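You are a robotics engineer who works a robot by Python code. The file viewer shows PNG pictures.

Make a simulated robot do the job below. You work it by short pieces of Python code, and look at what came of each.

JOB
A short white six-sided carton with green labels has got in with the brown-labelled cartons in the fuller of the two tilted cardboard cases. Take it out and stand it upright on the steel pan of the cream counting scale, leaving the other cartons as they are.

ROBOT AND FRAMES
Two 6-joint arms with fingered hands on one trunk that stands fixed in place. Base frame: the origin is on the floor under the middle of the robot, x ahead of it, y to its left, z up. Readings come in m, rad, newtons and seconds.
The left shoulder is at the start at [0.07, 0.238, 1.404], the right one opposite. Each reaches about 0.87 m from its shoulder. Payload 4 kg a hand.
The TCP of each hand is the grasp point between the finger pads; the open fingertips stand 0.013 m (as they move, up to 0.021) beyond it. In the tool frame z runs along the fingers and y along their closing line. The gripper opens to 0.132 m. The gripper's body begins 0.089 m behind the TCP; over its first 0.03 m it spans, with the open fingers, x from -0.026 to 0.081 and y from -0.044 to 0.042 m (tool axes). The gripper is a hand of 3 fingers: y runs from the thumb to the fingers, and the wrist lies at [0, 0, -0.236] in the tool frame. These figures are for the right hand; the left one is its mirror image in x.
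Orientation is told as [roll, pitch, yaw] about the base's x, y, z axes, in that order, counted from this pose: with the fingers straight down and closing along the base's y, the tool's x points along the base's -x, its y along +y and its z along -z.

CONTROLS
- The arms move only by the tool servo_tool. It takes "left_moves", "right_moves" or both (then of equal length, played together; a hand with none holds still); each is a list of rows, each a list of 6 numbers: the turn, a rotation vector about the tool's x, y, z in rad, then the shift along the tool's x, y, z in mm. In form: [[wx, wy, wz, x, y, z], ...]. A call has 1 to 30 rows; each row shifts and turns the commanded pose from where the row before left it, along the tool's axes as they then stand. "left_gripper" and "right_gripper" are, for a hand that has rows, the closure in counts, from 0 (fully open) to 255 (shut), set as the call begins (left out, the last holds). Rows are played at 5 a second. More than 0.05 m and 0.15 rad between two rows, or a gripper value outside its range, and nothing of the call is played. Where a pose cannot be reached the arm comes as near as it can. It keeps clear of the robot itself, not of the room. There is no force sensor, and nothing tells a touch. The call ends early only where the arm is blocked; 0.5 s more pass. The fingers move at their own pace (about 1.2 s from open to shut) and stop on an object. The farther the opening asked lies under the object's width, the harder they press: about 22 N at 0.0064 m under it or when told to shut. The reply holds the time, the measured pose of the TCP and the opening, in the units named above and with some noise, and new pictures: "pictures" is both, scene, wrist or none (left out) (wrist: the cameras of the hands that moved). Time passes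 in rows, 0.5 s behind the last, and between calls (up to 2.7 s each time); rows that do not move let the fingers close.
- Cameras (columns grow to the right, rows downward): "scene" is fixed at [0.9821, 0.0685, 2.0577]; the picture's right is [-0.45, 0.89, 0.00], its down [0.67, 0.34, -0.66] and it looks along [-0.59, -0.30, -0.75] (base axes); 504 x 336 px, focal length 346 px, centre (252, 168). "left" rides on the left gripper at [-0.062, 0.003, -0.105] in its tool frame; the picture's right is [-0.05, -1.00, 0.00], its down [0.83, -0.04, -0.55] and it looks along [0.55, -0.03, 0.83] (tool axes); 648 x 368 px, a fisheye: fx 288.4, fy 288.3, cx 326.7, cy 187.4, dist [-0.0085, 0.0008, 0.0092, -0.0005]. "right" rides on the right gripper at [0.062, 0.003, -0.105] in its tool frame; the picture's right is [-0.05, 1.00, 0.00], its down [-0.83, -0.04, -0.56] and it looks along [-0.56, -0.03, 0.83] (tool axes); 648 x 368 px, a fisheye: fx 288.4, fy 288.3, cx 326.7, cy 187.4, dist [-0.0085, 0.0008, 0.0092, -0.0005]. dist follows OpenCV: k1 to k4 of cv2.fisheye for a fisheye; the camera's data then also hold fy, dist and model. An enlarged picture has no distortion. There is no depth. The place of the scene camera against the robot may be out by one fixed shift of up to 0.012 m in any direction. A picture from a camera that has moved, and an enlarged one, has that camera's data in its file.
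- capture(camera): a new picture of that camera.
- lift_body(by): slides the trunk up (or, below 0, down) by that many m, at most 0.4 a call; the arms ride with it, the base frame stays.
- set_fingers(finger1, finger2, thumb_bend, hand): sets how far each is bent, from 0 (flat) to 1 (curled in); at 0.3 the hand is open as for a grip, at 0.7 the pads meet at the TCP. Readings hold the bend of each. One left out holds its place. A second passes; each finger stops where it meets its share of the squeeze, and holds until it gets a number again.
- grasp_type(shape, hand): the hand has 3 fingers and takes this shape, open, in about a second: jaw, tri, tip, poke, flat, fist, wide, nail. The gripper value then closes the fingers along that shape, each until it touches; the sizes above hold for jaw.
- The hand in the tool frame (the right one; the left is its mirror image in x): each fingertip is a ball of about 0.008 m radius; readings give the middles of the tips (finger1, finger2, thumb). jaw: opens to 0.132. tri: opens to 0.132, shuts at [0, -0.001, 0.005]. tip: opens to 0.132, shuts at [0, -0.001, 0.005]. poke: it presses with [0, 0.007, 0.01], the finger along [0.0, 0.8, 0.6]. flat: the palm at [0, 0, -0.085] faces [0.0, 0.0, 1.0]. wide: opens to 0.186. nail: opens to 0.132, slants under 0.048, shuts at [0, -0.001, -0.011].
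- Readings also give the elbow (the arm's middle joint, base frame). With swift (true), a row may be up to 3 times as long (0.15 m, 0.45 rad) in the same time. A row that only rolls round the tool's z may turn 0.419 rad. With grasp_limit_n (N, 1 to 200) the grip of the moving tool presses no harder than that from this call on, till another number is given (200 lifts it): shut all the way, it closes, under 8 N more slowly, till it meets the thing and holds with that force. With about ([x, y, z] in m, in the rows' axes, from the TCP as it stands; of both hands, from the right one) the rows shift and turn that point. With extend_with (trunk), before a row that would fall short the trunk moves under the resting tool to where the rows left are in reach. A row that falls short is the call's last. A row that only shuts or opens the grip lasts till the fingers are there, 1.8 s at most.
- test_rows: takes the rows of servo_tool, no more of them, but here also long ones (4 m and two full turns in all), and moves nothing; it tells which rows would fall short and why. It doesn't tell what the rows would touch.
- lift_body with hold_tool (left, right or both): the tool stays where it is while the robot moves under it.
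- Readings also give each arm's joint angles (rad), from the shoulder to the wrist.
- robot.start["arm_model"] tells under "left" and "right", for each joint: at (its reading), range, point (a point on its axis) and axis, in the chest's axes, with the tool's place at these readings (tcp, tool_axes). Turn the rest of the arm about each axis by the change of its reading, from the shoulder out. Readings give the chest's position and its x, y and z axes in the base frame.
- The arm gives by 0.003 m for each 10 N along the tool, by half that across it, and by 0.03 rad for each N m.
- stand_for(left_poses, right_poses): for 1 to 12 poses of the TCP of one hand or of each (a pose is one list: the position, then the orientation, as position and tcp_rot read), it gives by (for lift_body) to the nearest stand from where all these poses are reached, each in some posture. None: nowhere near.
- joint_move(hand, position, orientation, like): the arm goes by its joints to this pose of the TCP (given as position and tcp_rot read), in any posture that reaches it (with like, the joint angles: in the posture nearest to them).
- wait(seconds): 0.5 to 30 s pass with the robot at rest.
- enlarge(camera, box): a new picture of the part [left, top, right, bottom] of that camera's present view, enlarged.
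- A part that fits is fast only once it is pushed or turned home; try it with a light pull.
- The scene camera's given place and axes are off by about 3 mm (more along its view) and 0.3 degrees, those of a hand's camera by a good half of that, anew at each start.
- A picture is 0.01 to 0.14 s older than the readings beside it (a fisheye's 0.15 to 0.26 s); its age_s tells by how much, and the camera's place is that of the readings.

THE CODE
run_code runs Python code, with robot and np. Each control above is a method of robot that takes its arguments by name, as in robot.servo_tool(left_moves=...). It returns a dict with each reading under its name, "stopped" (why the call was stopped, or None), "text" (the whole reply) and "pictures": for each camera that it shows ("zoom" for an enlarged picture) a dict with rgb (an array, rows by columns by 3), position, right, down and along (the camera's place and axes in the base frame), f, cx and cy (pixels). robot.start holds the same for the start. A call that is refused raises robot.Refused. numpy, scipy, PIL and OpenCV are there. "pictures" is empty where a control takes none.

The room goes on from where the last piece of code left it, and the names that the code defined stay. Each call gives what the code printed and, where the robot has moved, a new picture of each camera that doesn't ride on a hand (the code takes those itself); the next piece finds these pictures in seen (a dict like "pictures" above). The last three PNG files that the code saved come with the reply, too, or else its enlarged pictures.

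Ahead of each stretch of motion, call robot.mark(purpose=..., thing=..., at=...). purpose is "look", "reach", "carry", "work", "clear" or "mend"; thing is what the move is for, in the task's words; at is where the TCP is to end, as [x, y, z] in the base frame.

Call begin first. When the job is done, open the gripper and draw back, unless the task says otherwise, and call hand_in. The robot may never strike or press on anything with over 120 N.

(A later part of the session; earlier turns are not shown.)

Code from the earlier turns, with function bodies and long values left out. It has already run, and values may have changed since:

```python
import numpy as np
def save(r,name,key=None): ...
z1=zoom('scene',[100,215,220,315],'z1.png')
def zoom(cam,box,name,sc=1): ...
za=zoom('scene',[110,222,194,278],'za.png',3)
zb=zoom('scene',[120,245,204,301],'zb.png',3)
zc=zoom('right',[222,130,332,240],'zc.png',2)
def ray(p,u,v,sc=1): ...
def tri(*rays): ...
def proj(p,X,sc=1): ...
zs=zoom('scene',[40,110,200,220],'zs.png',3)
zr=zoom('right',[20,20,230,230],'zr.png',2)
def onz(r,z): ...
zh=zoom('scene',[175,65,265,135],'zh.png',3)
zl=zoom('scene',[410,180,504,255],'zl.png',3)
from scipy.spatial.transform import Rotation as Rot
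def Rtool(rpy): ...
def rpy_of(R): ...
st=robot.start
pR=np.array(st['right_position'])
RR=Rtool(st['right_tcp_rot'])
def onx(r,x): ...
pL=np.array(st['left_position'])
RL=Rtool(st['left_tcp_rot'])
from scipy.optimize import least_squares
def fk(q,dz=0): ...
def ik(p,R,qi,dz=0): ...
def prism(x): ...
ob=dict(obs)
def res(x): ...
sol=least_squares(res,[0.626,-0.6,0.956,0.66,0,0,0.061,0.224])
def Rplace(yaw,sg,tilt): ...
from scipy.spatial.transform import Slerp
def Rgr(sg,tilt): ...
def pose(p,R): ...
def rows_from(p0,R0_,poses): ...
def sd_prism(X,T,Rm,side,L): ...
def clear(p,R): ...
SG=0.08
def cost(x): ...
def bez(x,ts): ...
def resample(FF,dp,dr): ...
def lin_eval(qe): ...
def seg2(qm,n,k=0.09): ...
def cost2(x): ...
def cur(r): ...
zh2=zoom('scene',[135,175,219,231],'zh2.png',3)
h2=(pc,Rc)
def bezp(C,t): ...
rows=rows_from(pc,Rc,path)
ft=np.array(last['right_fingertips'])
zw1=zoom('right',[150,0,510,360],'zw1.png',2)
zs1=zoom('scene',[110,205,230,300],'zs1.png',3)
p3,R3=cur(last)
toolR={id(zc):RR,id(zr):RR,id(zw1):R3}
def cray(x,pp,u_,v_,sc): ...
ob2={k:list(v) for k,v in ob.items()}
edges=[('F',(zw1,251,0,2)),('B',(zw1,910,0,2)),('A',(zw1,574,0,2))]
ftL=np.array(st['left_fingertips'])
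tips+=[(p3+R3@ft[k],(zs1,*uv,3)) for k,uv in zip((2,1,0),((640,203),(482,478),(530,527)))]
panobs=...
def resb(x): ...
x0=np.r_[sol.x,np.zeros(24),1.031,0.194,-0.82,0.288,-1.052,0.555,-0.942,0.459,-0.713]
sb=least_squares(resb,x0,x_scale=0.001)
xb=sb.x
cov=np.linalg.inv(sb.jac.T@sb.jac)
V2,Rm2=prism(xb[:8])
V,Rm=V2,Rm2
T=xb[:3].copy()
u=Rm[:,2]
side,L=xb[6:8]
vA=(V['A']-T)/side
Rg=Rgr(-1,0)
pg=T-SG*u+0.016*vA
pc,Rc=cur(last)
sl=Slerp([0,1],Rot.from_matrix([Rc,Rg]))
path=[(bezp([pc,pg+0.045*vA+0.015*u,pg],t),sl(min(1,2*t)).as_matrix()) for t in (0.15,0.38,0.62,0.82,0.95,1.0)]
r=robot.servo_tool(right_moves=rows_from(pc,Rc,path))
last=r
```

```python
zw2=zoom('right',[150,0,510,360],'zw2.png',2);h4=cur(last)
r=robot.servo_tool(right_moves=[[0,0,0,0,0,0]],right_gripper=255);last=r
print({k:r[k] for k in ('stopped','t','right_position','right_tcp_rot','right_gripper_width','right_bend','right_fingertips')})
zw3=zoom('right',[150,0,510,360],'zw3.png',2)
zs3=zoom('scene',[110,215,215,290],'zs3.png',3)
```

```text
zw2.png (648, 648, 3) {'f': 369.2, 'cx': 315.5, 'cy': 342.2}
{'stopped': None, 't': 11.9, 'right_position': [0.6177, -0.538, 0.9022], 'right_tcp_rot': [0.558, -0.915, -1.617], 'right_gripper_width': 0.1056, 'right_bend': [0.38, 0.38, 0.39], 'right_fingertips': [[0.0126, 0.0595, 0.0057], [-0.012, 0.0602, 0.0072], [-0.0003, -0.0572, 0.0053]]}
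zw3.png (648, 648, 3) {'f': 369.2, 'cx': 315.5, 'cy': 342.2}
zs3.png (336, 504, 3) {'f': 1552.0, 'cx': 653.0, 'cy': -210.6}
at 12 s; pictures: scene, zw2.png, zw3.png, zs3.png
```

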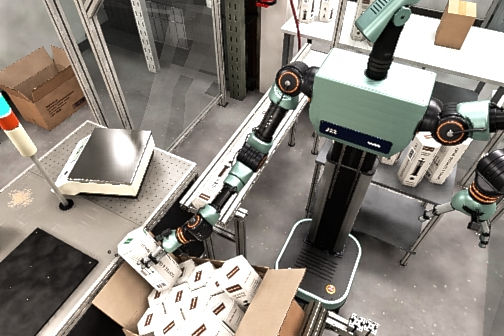

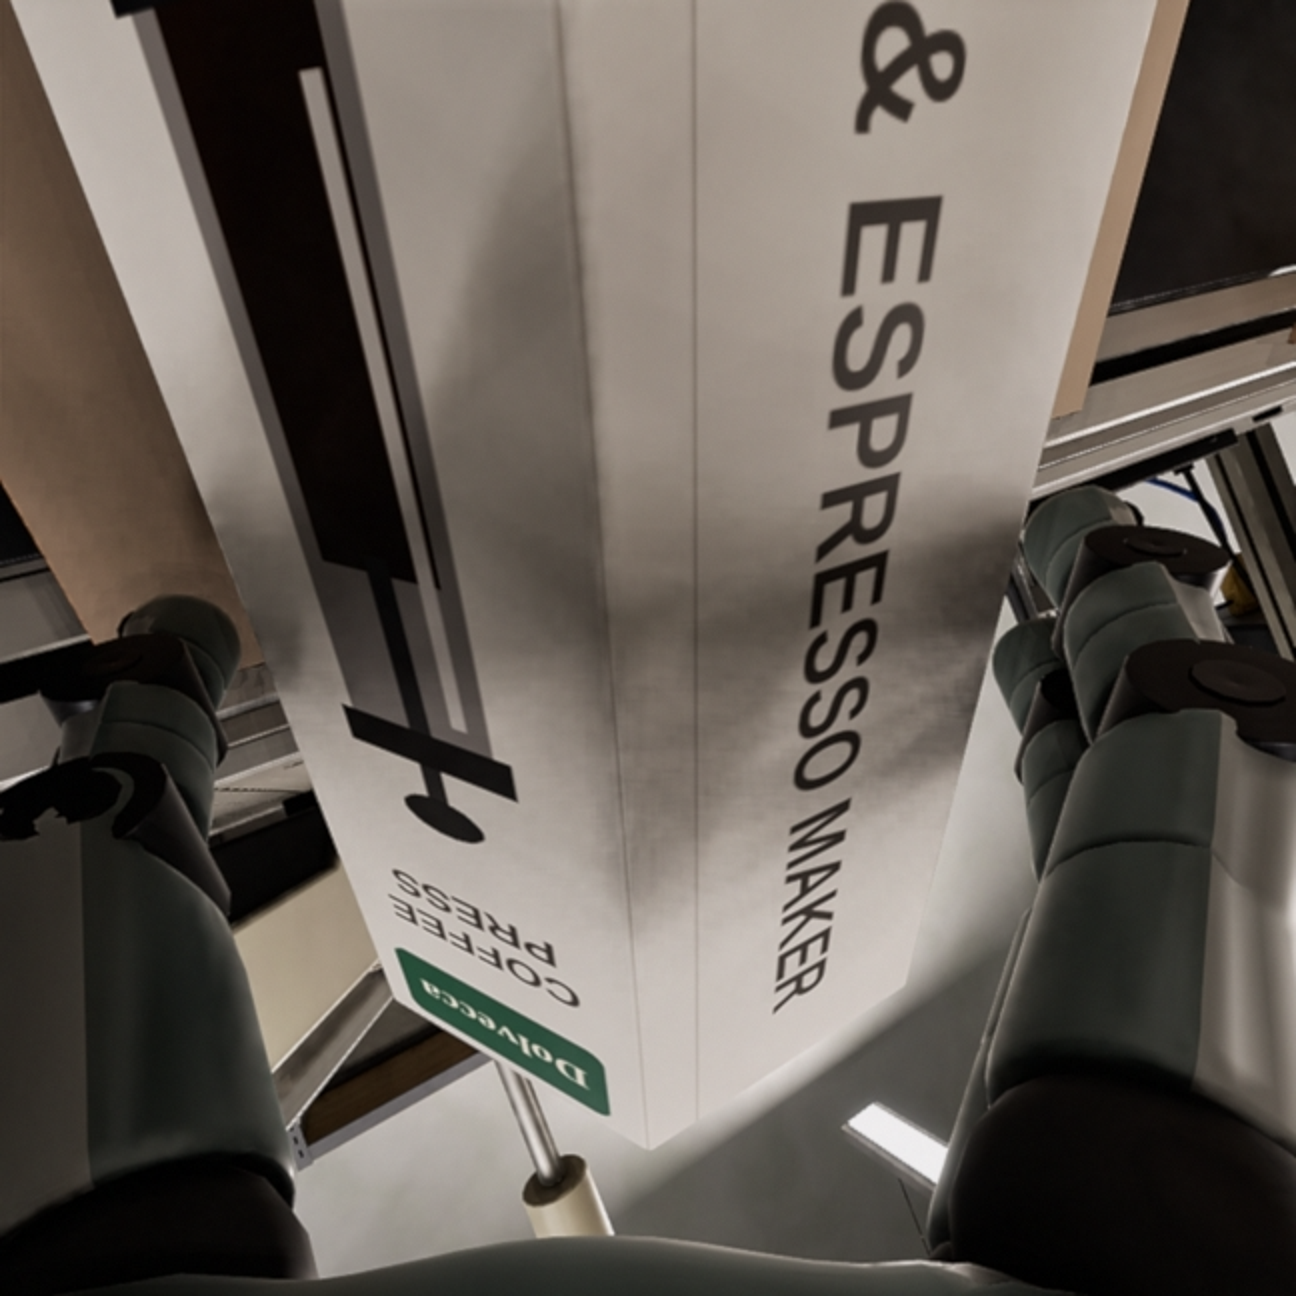

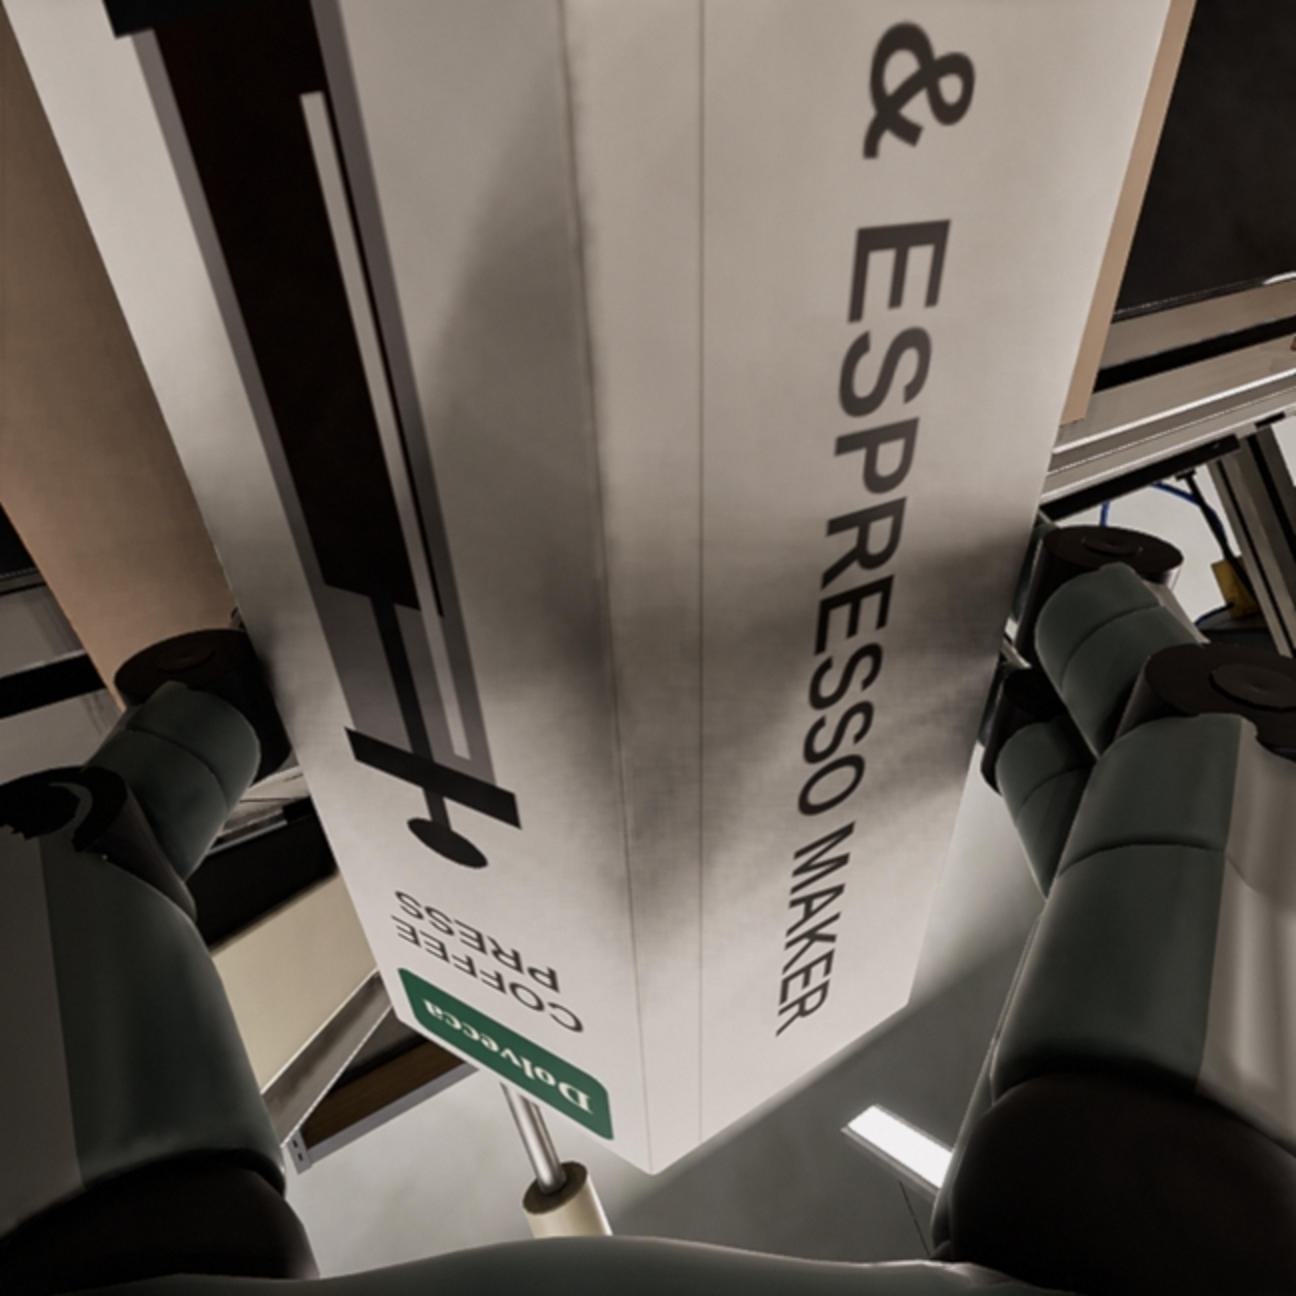

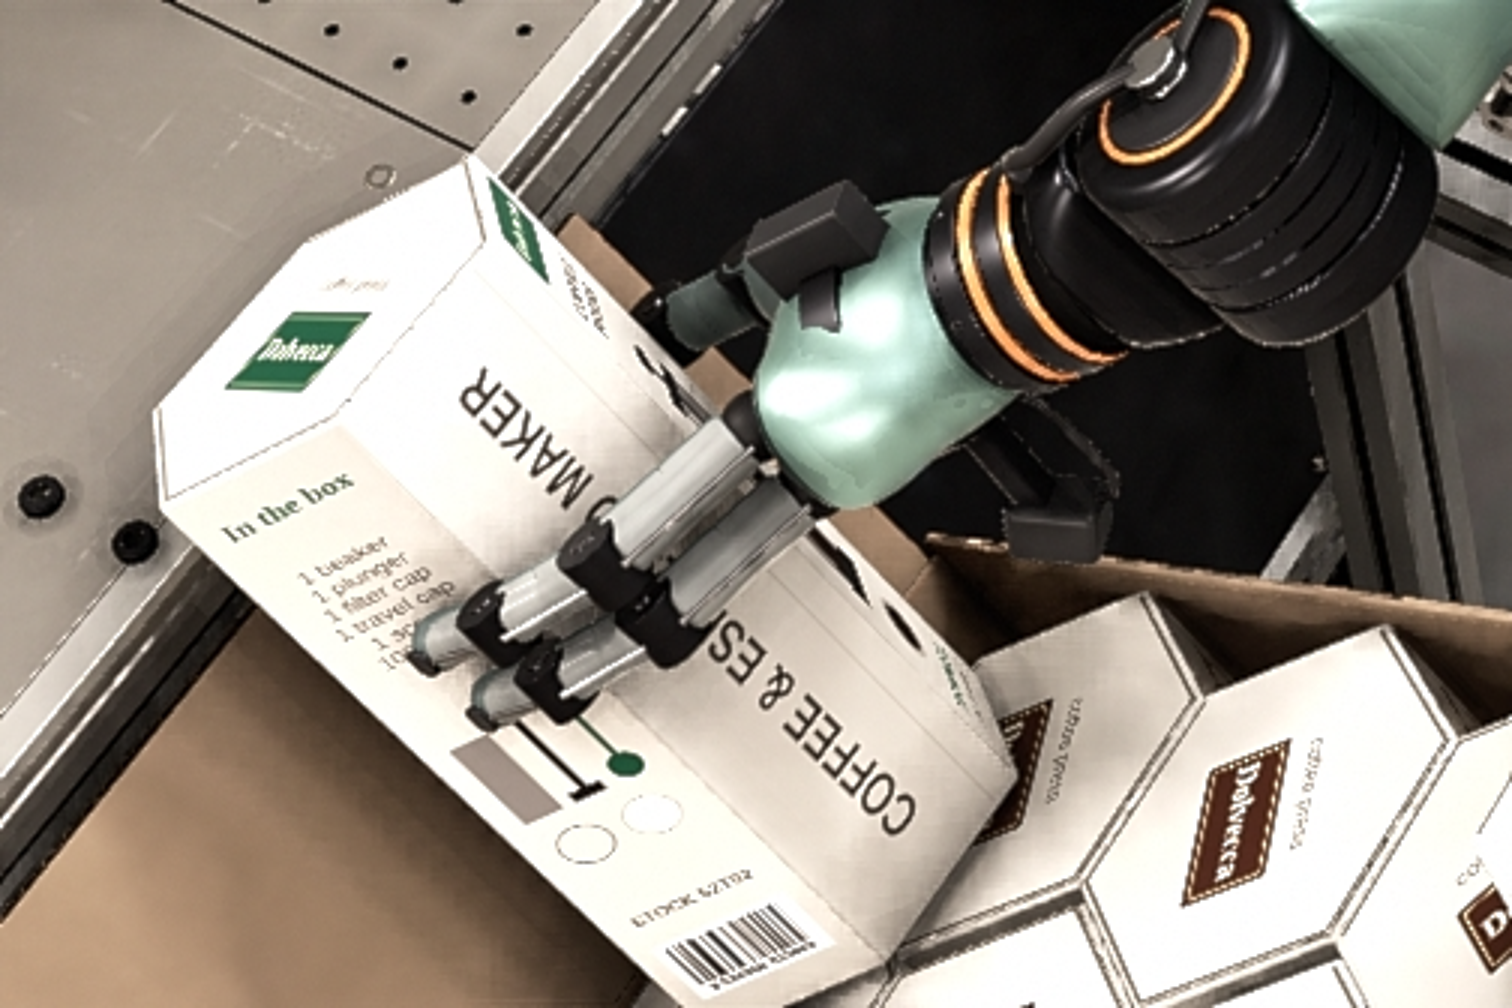

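```python
pc,Rc=cur(last)
panc=np.r_[xb[33:].reshape(4,2).mean(0),xb[32]];PC=xb[33:].reshape(4,2);print(panc)
Vt={k:Rc.T@(v-pc) for k,v in V.items()}
Bt=np.mean([Vt[k] for k in 'abcdef'],0);print('base in tool',Bt)
Rp,h=Rplace(np.radians(-95),-1,0)
pp=panc-Rp@Bt;print(pp)
pab=pp+[0,0,0.03]
p1=pc+[0,0,0.06]
C=[p1,p1+[0,0,0.17],np.array([0.52,-0.66,1.27]),pab+[0.02,0.03,0.05],pab]
def inpoly(X,poly):
    d=[]
    c=poly.mean(0)
    for i in range(4):
        a,b=poly[i],poly[(i+1)%4];n=np.array([b[1]-a[1],a[0]-b[0]]);n/=np.linalg.norm(n)
        if n@(c-a)>0:n=-n
        d.append((X[:,:2]-a)@n)
    return np.max(d,0)
def carry_path(p1,R1,n=22):
    sl=Slerp([0,1],Rot.from_matrix([R1,Rp]));out=[]
    C[0]=p1
    tt=np.linspace(0,1,300);X=np.array([bezp(C,t) for t in tt]);S=np.r_[0,np.cumsum(np.linalg.norm(np.diff(X,axis=0),axis=1))];S/=S[-1]
    w=np.ones(n);w[:2]=[0.5,0.8];w[-3:]=[0.8,0.55,0.3]
    for s in np.cumsum(w)/w.sum():
        a=np.clip(s/0.88,0,1);a=a*a*(3-2*a)
        out.append((bezp(C,np.interp(s,S,tt)),sl(a).as_matrix()))
    return out
cp=carry_path(p1,Rc);q=np.array(last['right_joint angles'])
for p_,R_ in cp:
    X=np.array([p_+R_@v for v in Vt.values()]);q,e=ik(p_,R_,q,0.003)
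    dsc=np.maximum(inpoly(X,PC)-0.015,X[:,2]-panc[2]).min()
    print(p_.round(3),'low',X[:,2].min().round(3),'scale',dsc.round(3),'pole',np.linalg.norm(X[:,:2]-[0.596,-0.97],axis=1).min().round(2),q.round(2),round(e,4))
lift=[(pc+[0,0,z],Rc) for z in (0.006,0.02,0.04,0.06)]
print(robot.test_rows(right_moves=rows_from(pc,Rc,lift+cp+[(pp,Rp)]))['text'])
robot.mark(purpose='carry',thing='short white six-sided carton with green labels',at=[float(v) for v in pp])
r=robot.servo_tool(right_moves=rows_from(pc,Rc,lift));last=r
print({k:r[k] for k in ('stopped','t','right_position','right_tcp_rot','right_gripper_width','right_bend','right_fingertips')})
zw4=zoom('right',[150,0,510,360],'zw4.png',2)
zs4=zoom('scene',[100,205,220,295],'zs4.png',3)
```

```text
[ 0.3727 -0.8759  1.0331]
base in tool [0.1463 0.0002 0.0159]
[ 0.3739 -0.86    1.1794]
[ 0.617 -0.538  0.976] low 0.819 scale 0.125 pole 0.33 [ 0.29  0.31  0.    1.28 -0.59 -0.99 -0.04] 0.0
[ 0.616 -0.54   0.999] low 0.841 scale 0.123 pole 0.33 [ 0.29  0.33  0.    1.35 -0.56 -1.05 -0.09] 0.0
[ 0.612 -0.545  1.026] low 0.868 scale 0.118 pole 0.33 [ 0.29  0.35  0.    1.42 -0.55 -1.13 -0.13] 0.0
[ 0.607 -0.552  1.053] low 0.894 scale 0.111 pole 0.32 [ 0.3   0.37  0.    1.47 -0.55 -1.2  -0.16] 0.0
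[ 0.6   -0.561  1.078] low 0.919 scale 0.105 pole 0.31 [ 0.31  0.39  0.    1.52 -0.56 -1.27 -0.19] 0.0
[ 0.591 -0.572  1.102] low 0.942 scale 0.105 pole 0.3 [ 0.33  0.41  0.    1.55 -0.59 -1.33 -0.22] 0.0
[ 0.58  -0.586  1.125] low 0.963 scale 0.127 pole 0.28 [ 0.34  0.43  0.    1.57 -0.62 -1.39 -0.24] 0.0
[ 0.568 -0.601  1.145] low 0.984 scale 0.105 pole 0.27 [ 0.35  0.46  0.    1.58 -0.65 -1.43 -0.26] 0.0
[ 0.556 -0.617  1.164] low 1.003 scale 0.082 pole 0.26 [ 0.35  0.49  0.    1.59 -0.68 -1.47 -0.28] 0.0
[ 0.542 -0.635  1.181] low 1.02 scale 0.056 pole 0.24 [ 0.36  0.53  0.    1.58 -0.71 -1.5  -0.29] 0.0
[ 0.527 -0.654  1.196] low 1.036 scale 0.029 pole 0.23 [ 0.35  0.57  0.    1.57 -0.74 -1.53 -0.29] 0.0
[ 0.512 -0.674  1.208] low 1.051 scale 0.02 pole 0.22 [ 0.34  0.62  0.    1.56 -0.75 -1.54 -0.28] 0.0
[ 0.496 -0.695  1.219] low 1.064 scale 0.031 pole 0.21 [ 0.33  0.67  0.    1.54 -0.76 -1.56 -0.27] 0.0
[ 0.48  -0.716  1.227] low 1.075 scale 0.041 pole 0.21 [ 0.31  0.73  0.    1.52 -0.75 -1.56 -0.24] 0.0
[ 0.463 -0.738  1.234] low 1.083 scale 0.05 pole 0.2 [ 0.28  0.79  0.    1.5  -0.74 -1.57 -0.21] 0.0
[ 0.447 -0.76   1.237] low 1.089 scale 0.056 pole 0.19 [ 0.24  0.85  0.    1.47 -0.7  -1.56 -0.17] 0.0
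[ 0.43  -0.783  1.239] low 1.092 scale 0.059 pole 0.18 [ 0.2   0.92  0.    1.45 -0.65 -1.55 -0.12] 0.0
[ 0.413 -0.805  1.237] low 1.091 scale 0.058 pole 0.18 [ 0.14  0.99  0.    1.42 -0.59 -1.53 -0.06] 0.0
[ 0.397 -0.828  1.232] low 1.086 scale 0.053 pole 0.18 [ 0.07  1.06  0.    1.39 -0.51 -1.5   0.02] 0.0
[ 0.385 -0.845  1.224] low 1.078 scale 0.045 pole 0.18 [ 0.02  1.1   0.    1.36 -0.47 -1.47  0.08] 0.0
[ 0.377 -0.855  1.216] low 1.069 scale 0.036 pole 0.18 [-0.    1.11  0.    1.33 -0.46 -1.44  0.11] 0.0
[ 0.374 -0.86   1.209] low 1.063 scale 0.03 pole 0.18 [-0.01  1.11  0.    1.3  -0.47 -1.42  0.13] 0.0
every row is in reach
right fingertips at the last pose, as now bent (base frame): [[0.43, -0.869, 1.166], [0.43, -0.869, 1.19], [0.314, -0.857, 1.178]]
{'stopped': None, 't': 13.3, 'right_position': [0.618, -0.537, 0.9623], 'right_tcp_rot': [0.552, -0.915, -1.615], 'right_gripper_width': 0.1049, 'right_bend': [0.39, 0.39, 0.4], 'right_fingertips': [[0.0126, 0.0595, 0.0057], [-0.012, 0.0602, 0.0072], [-0.0003, -0.0572, 0.0053]]}
zw4.png (648, 648, 3) {'f': 369.2, 'cx': 315.5, 'cy': 342.2}
zs4.png (336, 504, 3) {'f': 1293.3, 'cx': 595.5, 'cy': -138.1}
at 13 s; pictures: scene, zw4.png, zs4.png
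```

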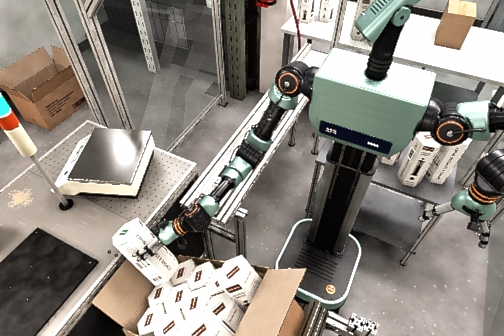

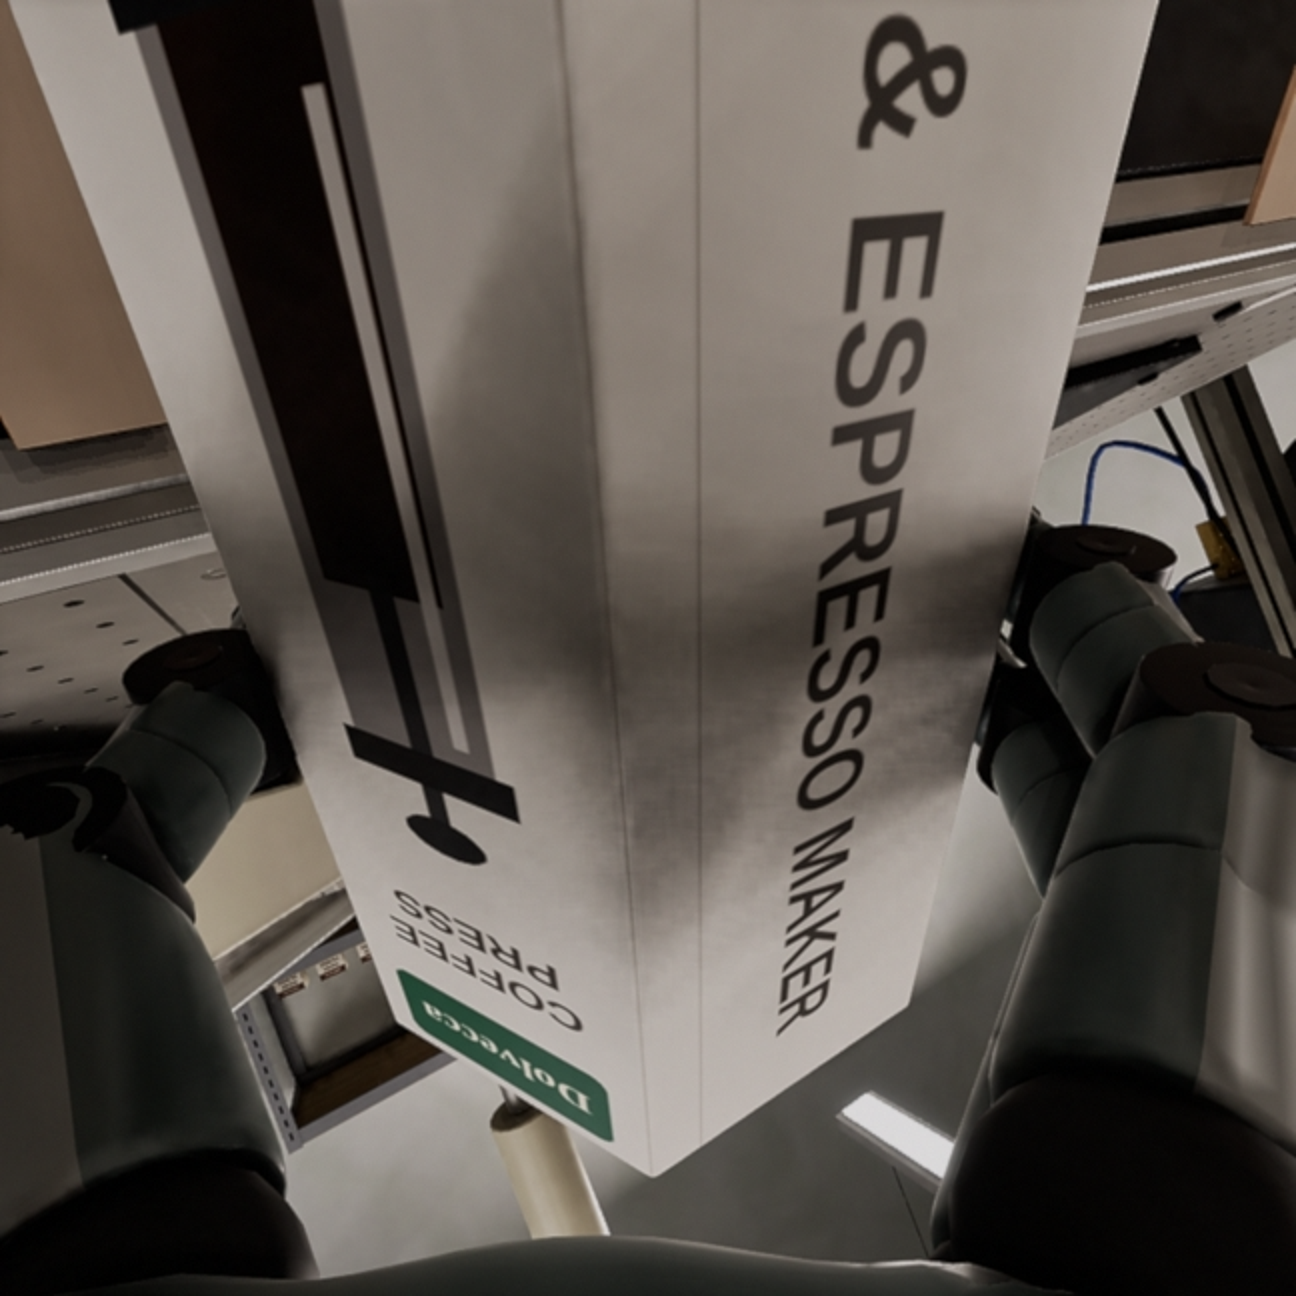

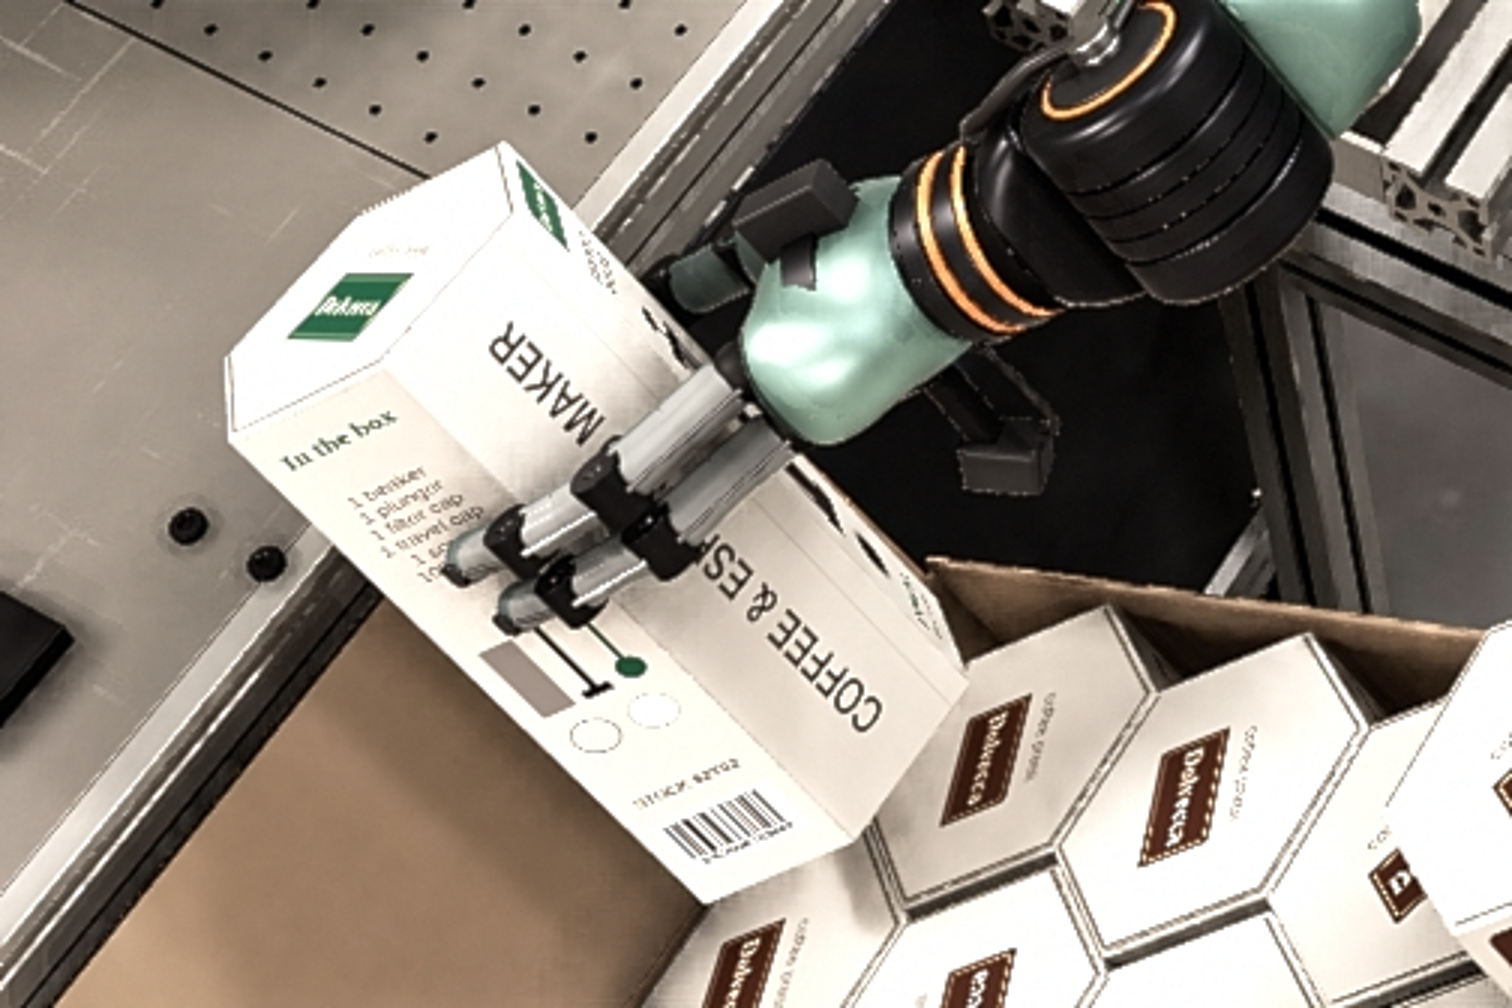

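```python
pc,Rc=cur(last)
C=[pc,pc+[0,0,0.22],np.array([0.53,-0.645,1.285]),pab+[0.02,0.03,0.055],pab]
cp=carry_path(pc,Rc,21)
m=[]
for p_,R_ in cp:
    X=np.array([p_+R_@v for v in Vt.values()]);m.append(np.maximum(inpoly(X,PC)-0.015,X[:,2]-panc[2]).min())
print(np.round(m,3))
rows=rows_from(pc,Rc,cp);tr=robot.test_rows(right_moves=rows)['text'];print(tr)
assert tr.startswith('every') and min(m)>0.027
r=robot.servo_tool(right_moves=rows);last=r
print({k:r[k] for k in ('stopped','t','right_position','right_tcp_rot','right_gripper_width','right_bend','right_joint angles')})
zw5=zoom('right',[150,0,510,360],'zw5.png',2)
zs5=zoom('scene',[45,85,195,205],'zs5.png',3)
w5=save(robot.capture(camera='right'),'w5.png')
```

```text
[0.126 0.125 0.121 0.116 0.112 0.125 0.132 0.108 0.082 0.054 0.032 0.043
 0.054 0.061 0.066 0.067 0.064 0.057 0.047 0.037 0.03 ]
every row is in reach
right fingertips at the last pose, as now bent (base frame): [[0.43, -0.871, 1.196], [0.43, -0.871, 1.22], [0.313, -0.859, 1.207]]
{'stopped': None, 't': 18.6, 'right_position': [0.3698, -0.8575, 1.2089], 'right_tcp_rot': [1.403, -1.565, -3.063], 'right_gripper_width': 0.1048, 'right_bend': [0.39, 0.39, 0.4], 'right_joint angles': [-0.054, 1.134, 0.0, 1.337, -0.433, -1.449, 0.157]}
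zw5.png (648, 648, 3) {'f': 369.2, 'cx': 315.5, 'cy': 342.2}
zs5.png (336, 504, 3) {'f': 970.0, 'cx': 621.6, 'cy': 232.4}
at 19 s; pictures: scene, zw5.png, zs5.png, w5.png
```

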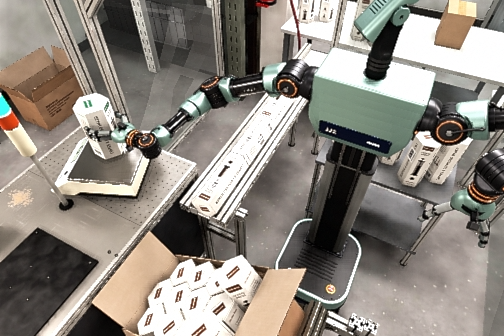

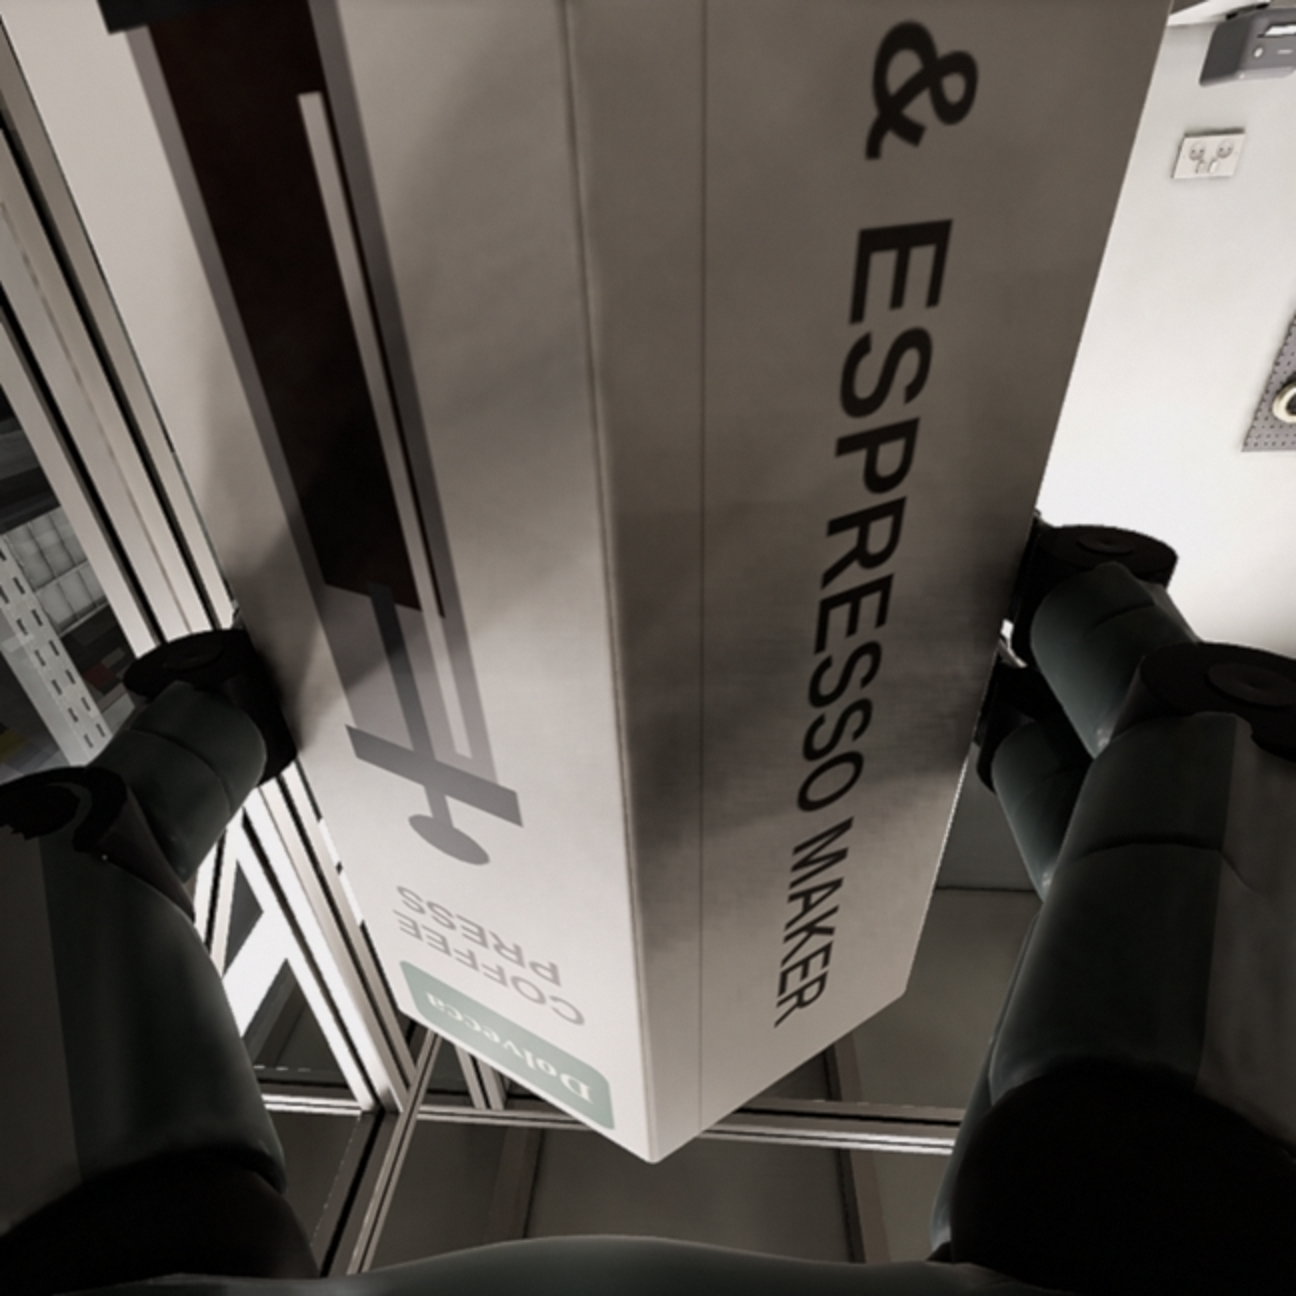

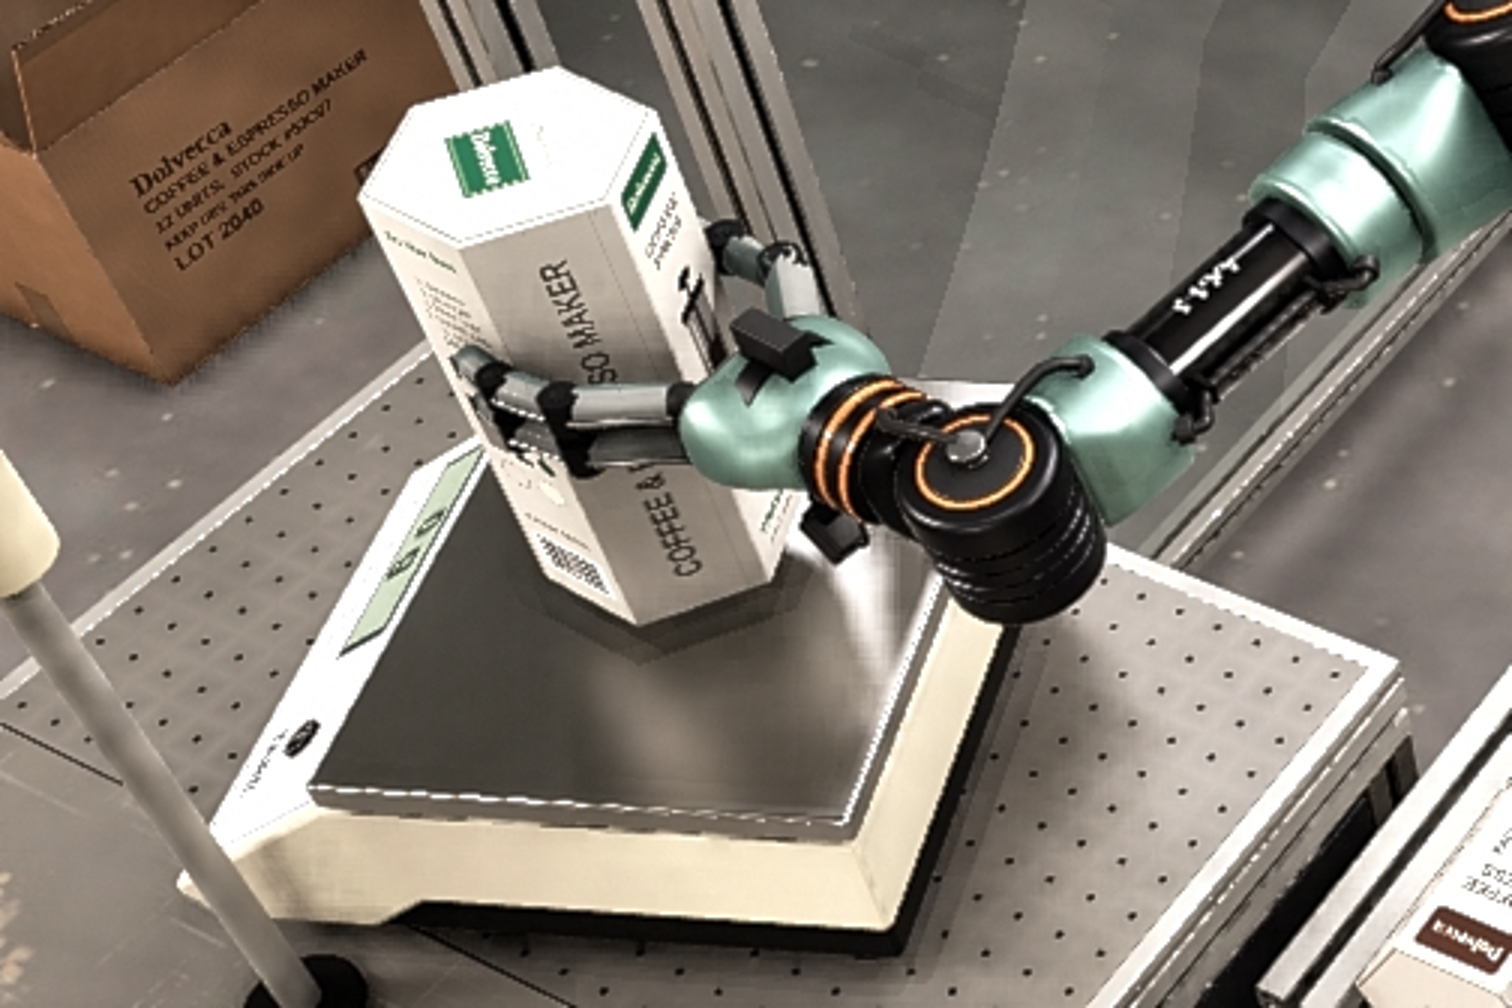

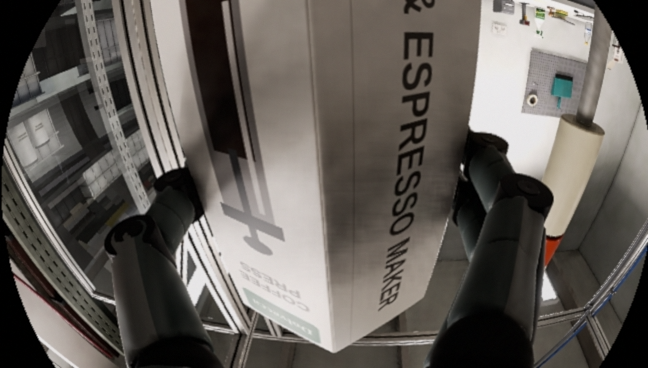

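```python
pc,Rc=cur(last);toolR[id(zw5)]=Rc
def cray2(pp_,u_,v_,sc,Rt=None):
    o,d=ray(pp_,u_,v_,sc)
    if Rt is not None: return o+Rt@xb[14:17],Rot.from_rotvec(Rt@xb[17:20]).apply(d)
    return o+xb[8:11],Rot.from_rotvec(xb[11:14]).apply(d)
o5={'A':[(zs5,610,203,3),(zw5,654,1163,2,Rc)],'B':[(zs5,463,245,3),(zw5,905,992,2,Rc)],'C':[(zs5,358,197,3)],'D':[(zs5,410,106,3)],'E':[(zs5,555,66,3)],
'F':[(zs5,654,110,3),(zw5,410,1015,2,Rc)],'b':[(zs5,638,624,3)],'a':[(zs5,770,580,3)],'c':[(zs5,548,580,3)]}
e5=[('A',(zw5,568,0,2,Rc)),('B',(zw5,1172,0,2,Rc)),('F',(zw5,0,5,2,Rc))]
def res5(x):
    o,_=prism(np.r_[x[:6],side,L]);r=[]
    for k,vs in o5.items():
        for a in vs:
            oo,d=cray2(*a)
            if len(a)==4: oo=oo+x[6:9]
            r+=list(np.cross(o[k]-oo,d)/(0.001 if len(a)==4 else 0.0005))
    for k,a in e5:
        oo,d=cray2(*a);n=np.cross(d,o[k]-o[k.lower()]);r.append((o[k]-oo)@n/np.linalg.norm(n)/0.0004)
    return r+list(x[6:9]/0.002)
s5=least_squares(res5,[0.37,-0.875,1.288,0,0,-0.6,0,0,0],x_scale=0.001)
V5,Rm5=prism(np.r_[s5.x[:6],side,L]);print(s5.x,np.abs(s5.fun).max(),'axis',Rm5[:,2],'tool x',Rc[:,0])
print({k:V5[k].round(4) for k in 'abcdef'})
B5=np.mean([V5[k] for k in 'abcdef'],0);print('base',B5,'in tool',Rc.T@(B5-pc),'gap',B5[2]-panc[2])
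zd=zoom('scene',[62,135,146,191],'zd.png',3)
```

```text
[ 0.3707 -0.8776  1.2888  0.0194  0.004  -0.6131  0.0013 -0.0023  0.0019] 2.255891321216119 axis [-0.0021 -0.0194  0.9998] tool x [ 0.0058  0.0005 -1.    ]
{'a': array([ 0.3766, -0.8124,  1.0651]), 'b': array([ 0.4266, -0.8476,  1.0645]), 'c': array([ 0.4211, -0.9084,  1.0634]), 'd': array([ 0.3657, -0.9341,  1.0627]), 'e': array([ 0.3157, -0.899 ,  1.0633]), 'f': array([ 0.3211, -0.8381,  1.0645])}
base [ 0.3711 -0.8733  1.0639] in tool [0.145  0.0019 0.0157] gap 0.030873967600525187
zd.png (336, 504, 3) {'f': 2078.5, 'cx': 1140.0, 'cy': 198.0}
at 19 s; pictures: zd.png
```

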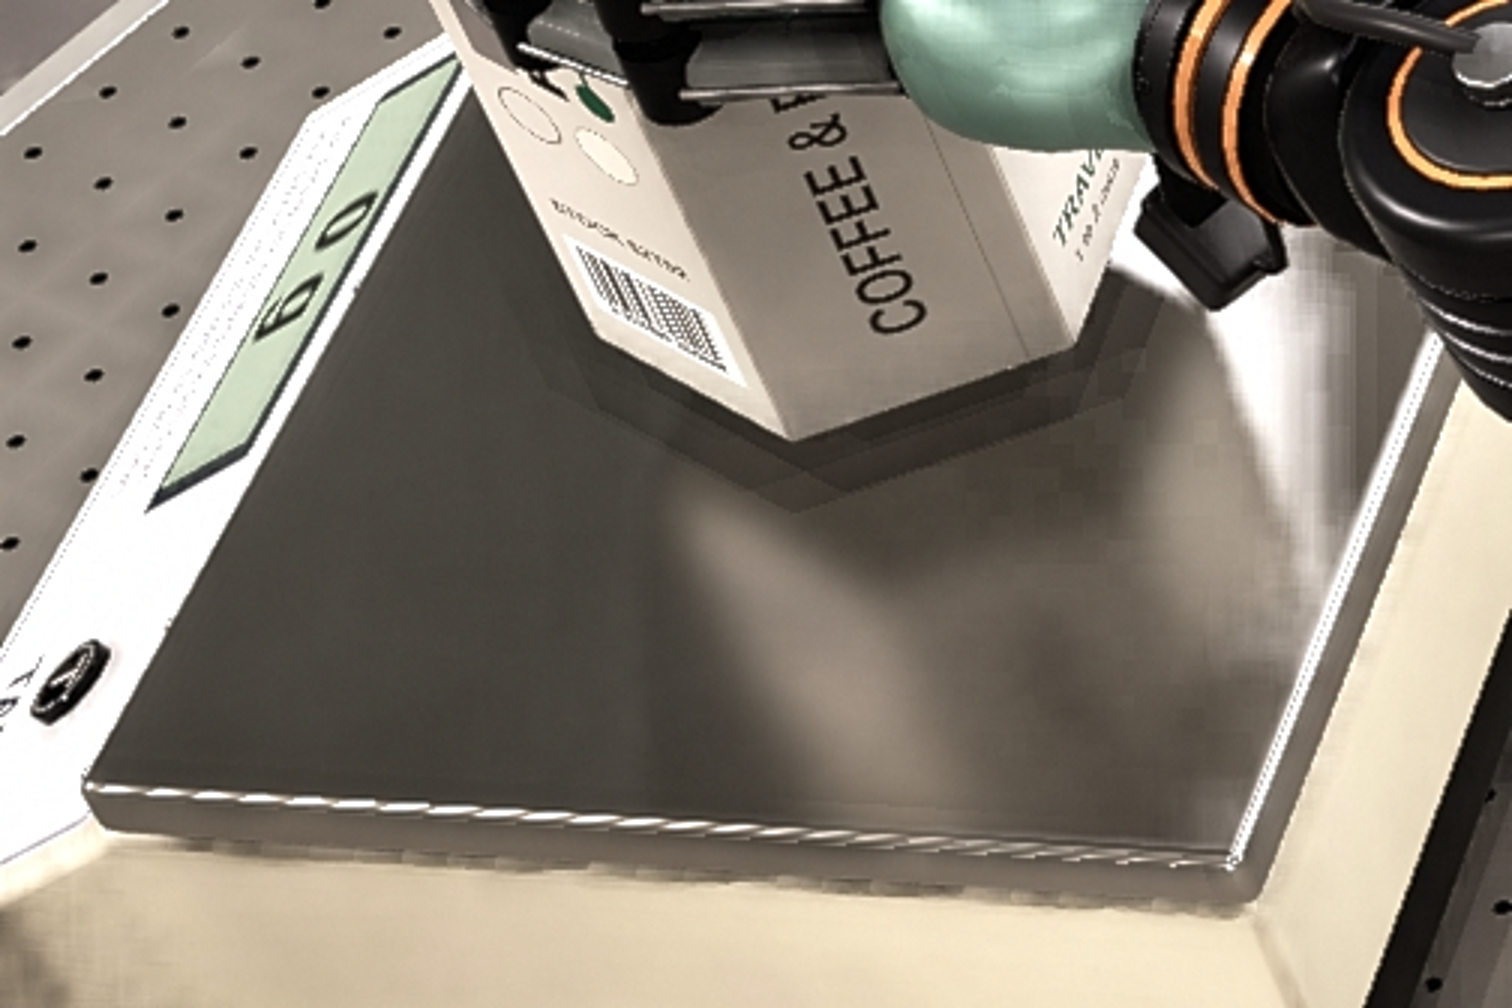

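```python
Bt=Rc.T@(B5-pc)
ax=np.cross(Rm5[:,2],[0,0,1.])
path=[]
for s,a in ((0.2,0.3),(0.5,0.7),(0.75,1),(0.9,1),(0.97,1),(1.0,1)):
    R_=Rot.from_rotvec(ax*a).as_matrix()@Rc
    path.append((B5+[0,0,-0.0305*s]-R_@Bt,R_))
robot.mark(purpose='carry',thing='short white six-sided carton with green labels',at=[float(v) for v in path[-1][0]])
r=robot.servo_tool(right_moves=rows_from(pc,Rc,path));last=r
print({k:r[k] for k in ('stopped','t','right_position','right_tcp_rot','right_gripper_width','right_bend')},path[-1][0])
zd2=zoom('scene',[62,135,146,191],'zd2.png',3)
zw6=zoom('right',[150,0,510,360],'zw6.png',2)
```

```text
{'stopped': None, 't': 19.8, 'right_position': [0.3712, -0.8556, 1.1825], 'right_tcp_rot': [2.995, -1.543, 1.626], 'right_gripper_width': 0.1048, 'right_bend': [0.38, 0.38, 0.4]} [ 0.3701 -0.8547  1.1781]
zd2.png (336, 504, 3) {'f': 2078.5, 'cx': 1140.0, 'cy': 198.0}
zw6.png (648, 648, 3) {'f': 369.2, 'cx': 315.5, 'cy': 342.2}
at 20 s; pictures: scene, zd2.png, zw6.png
```

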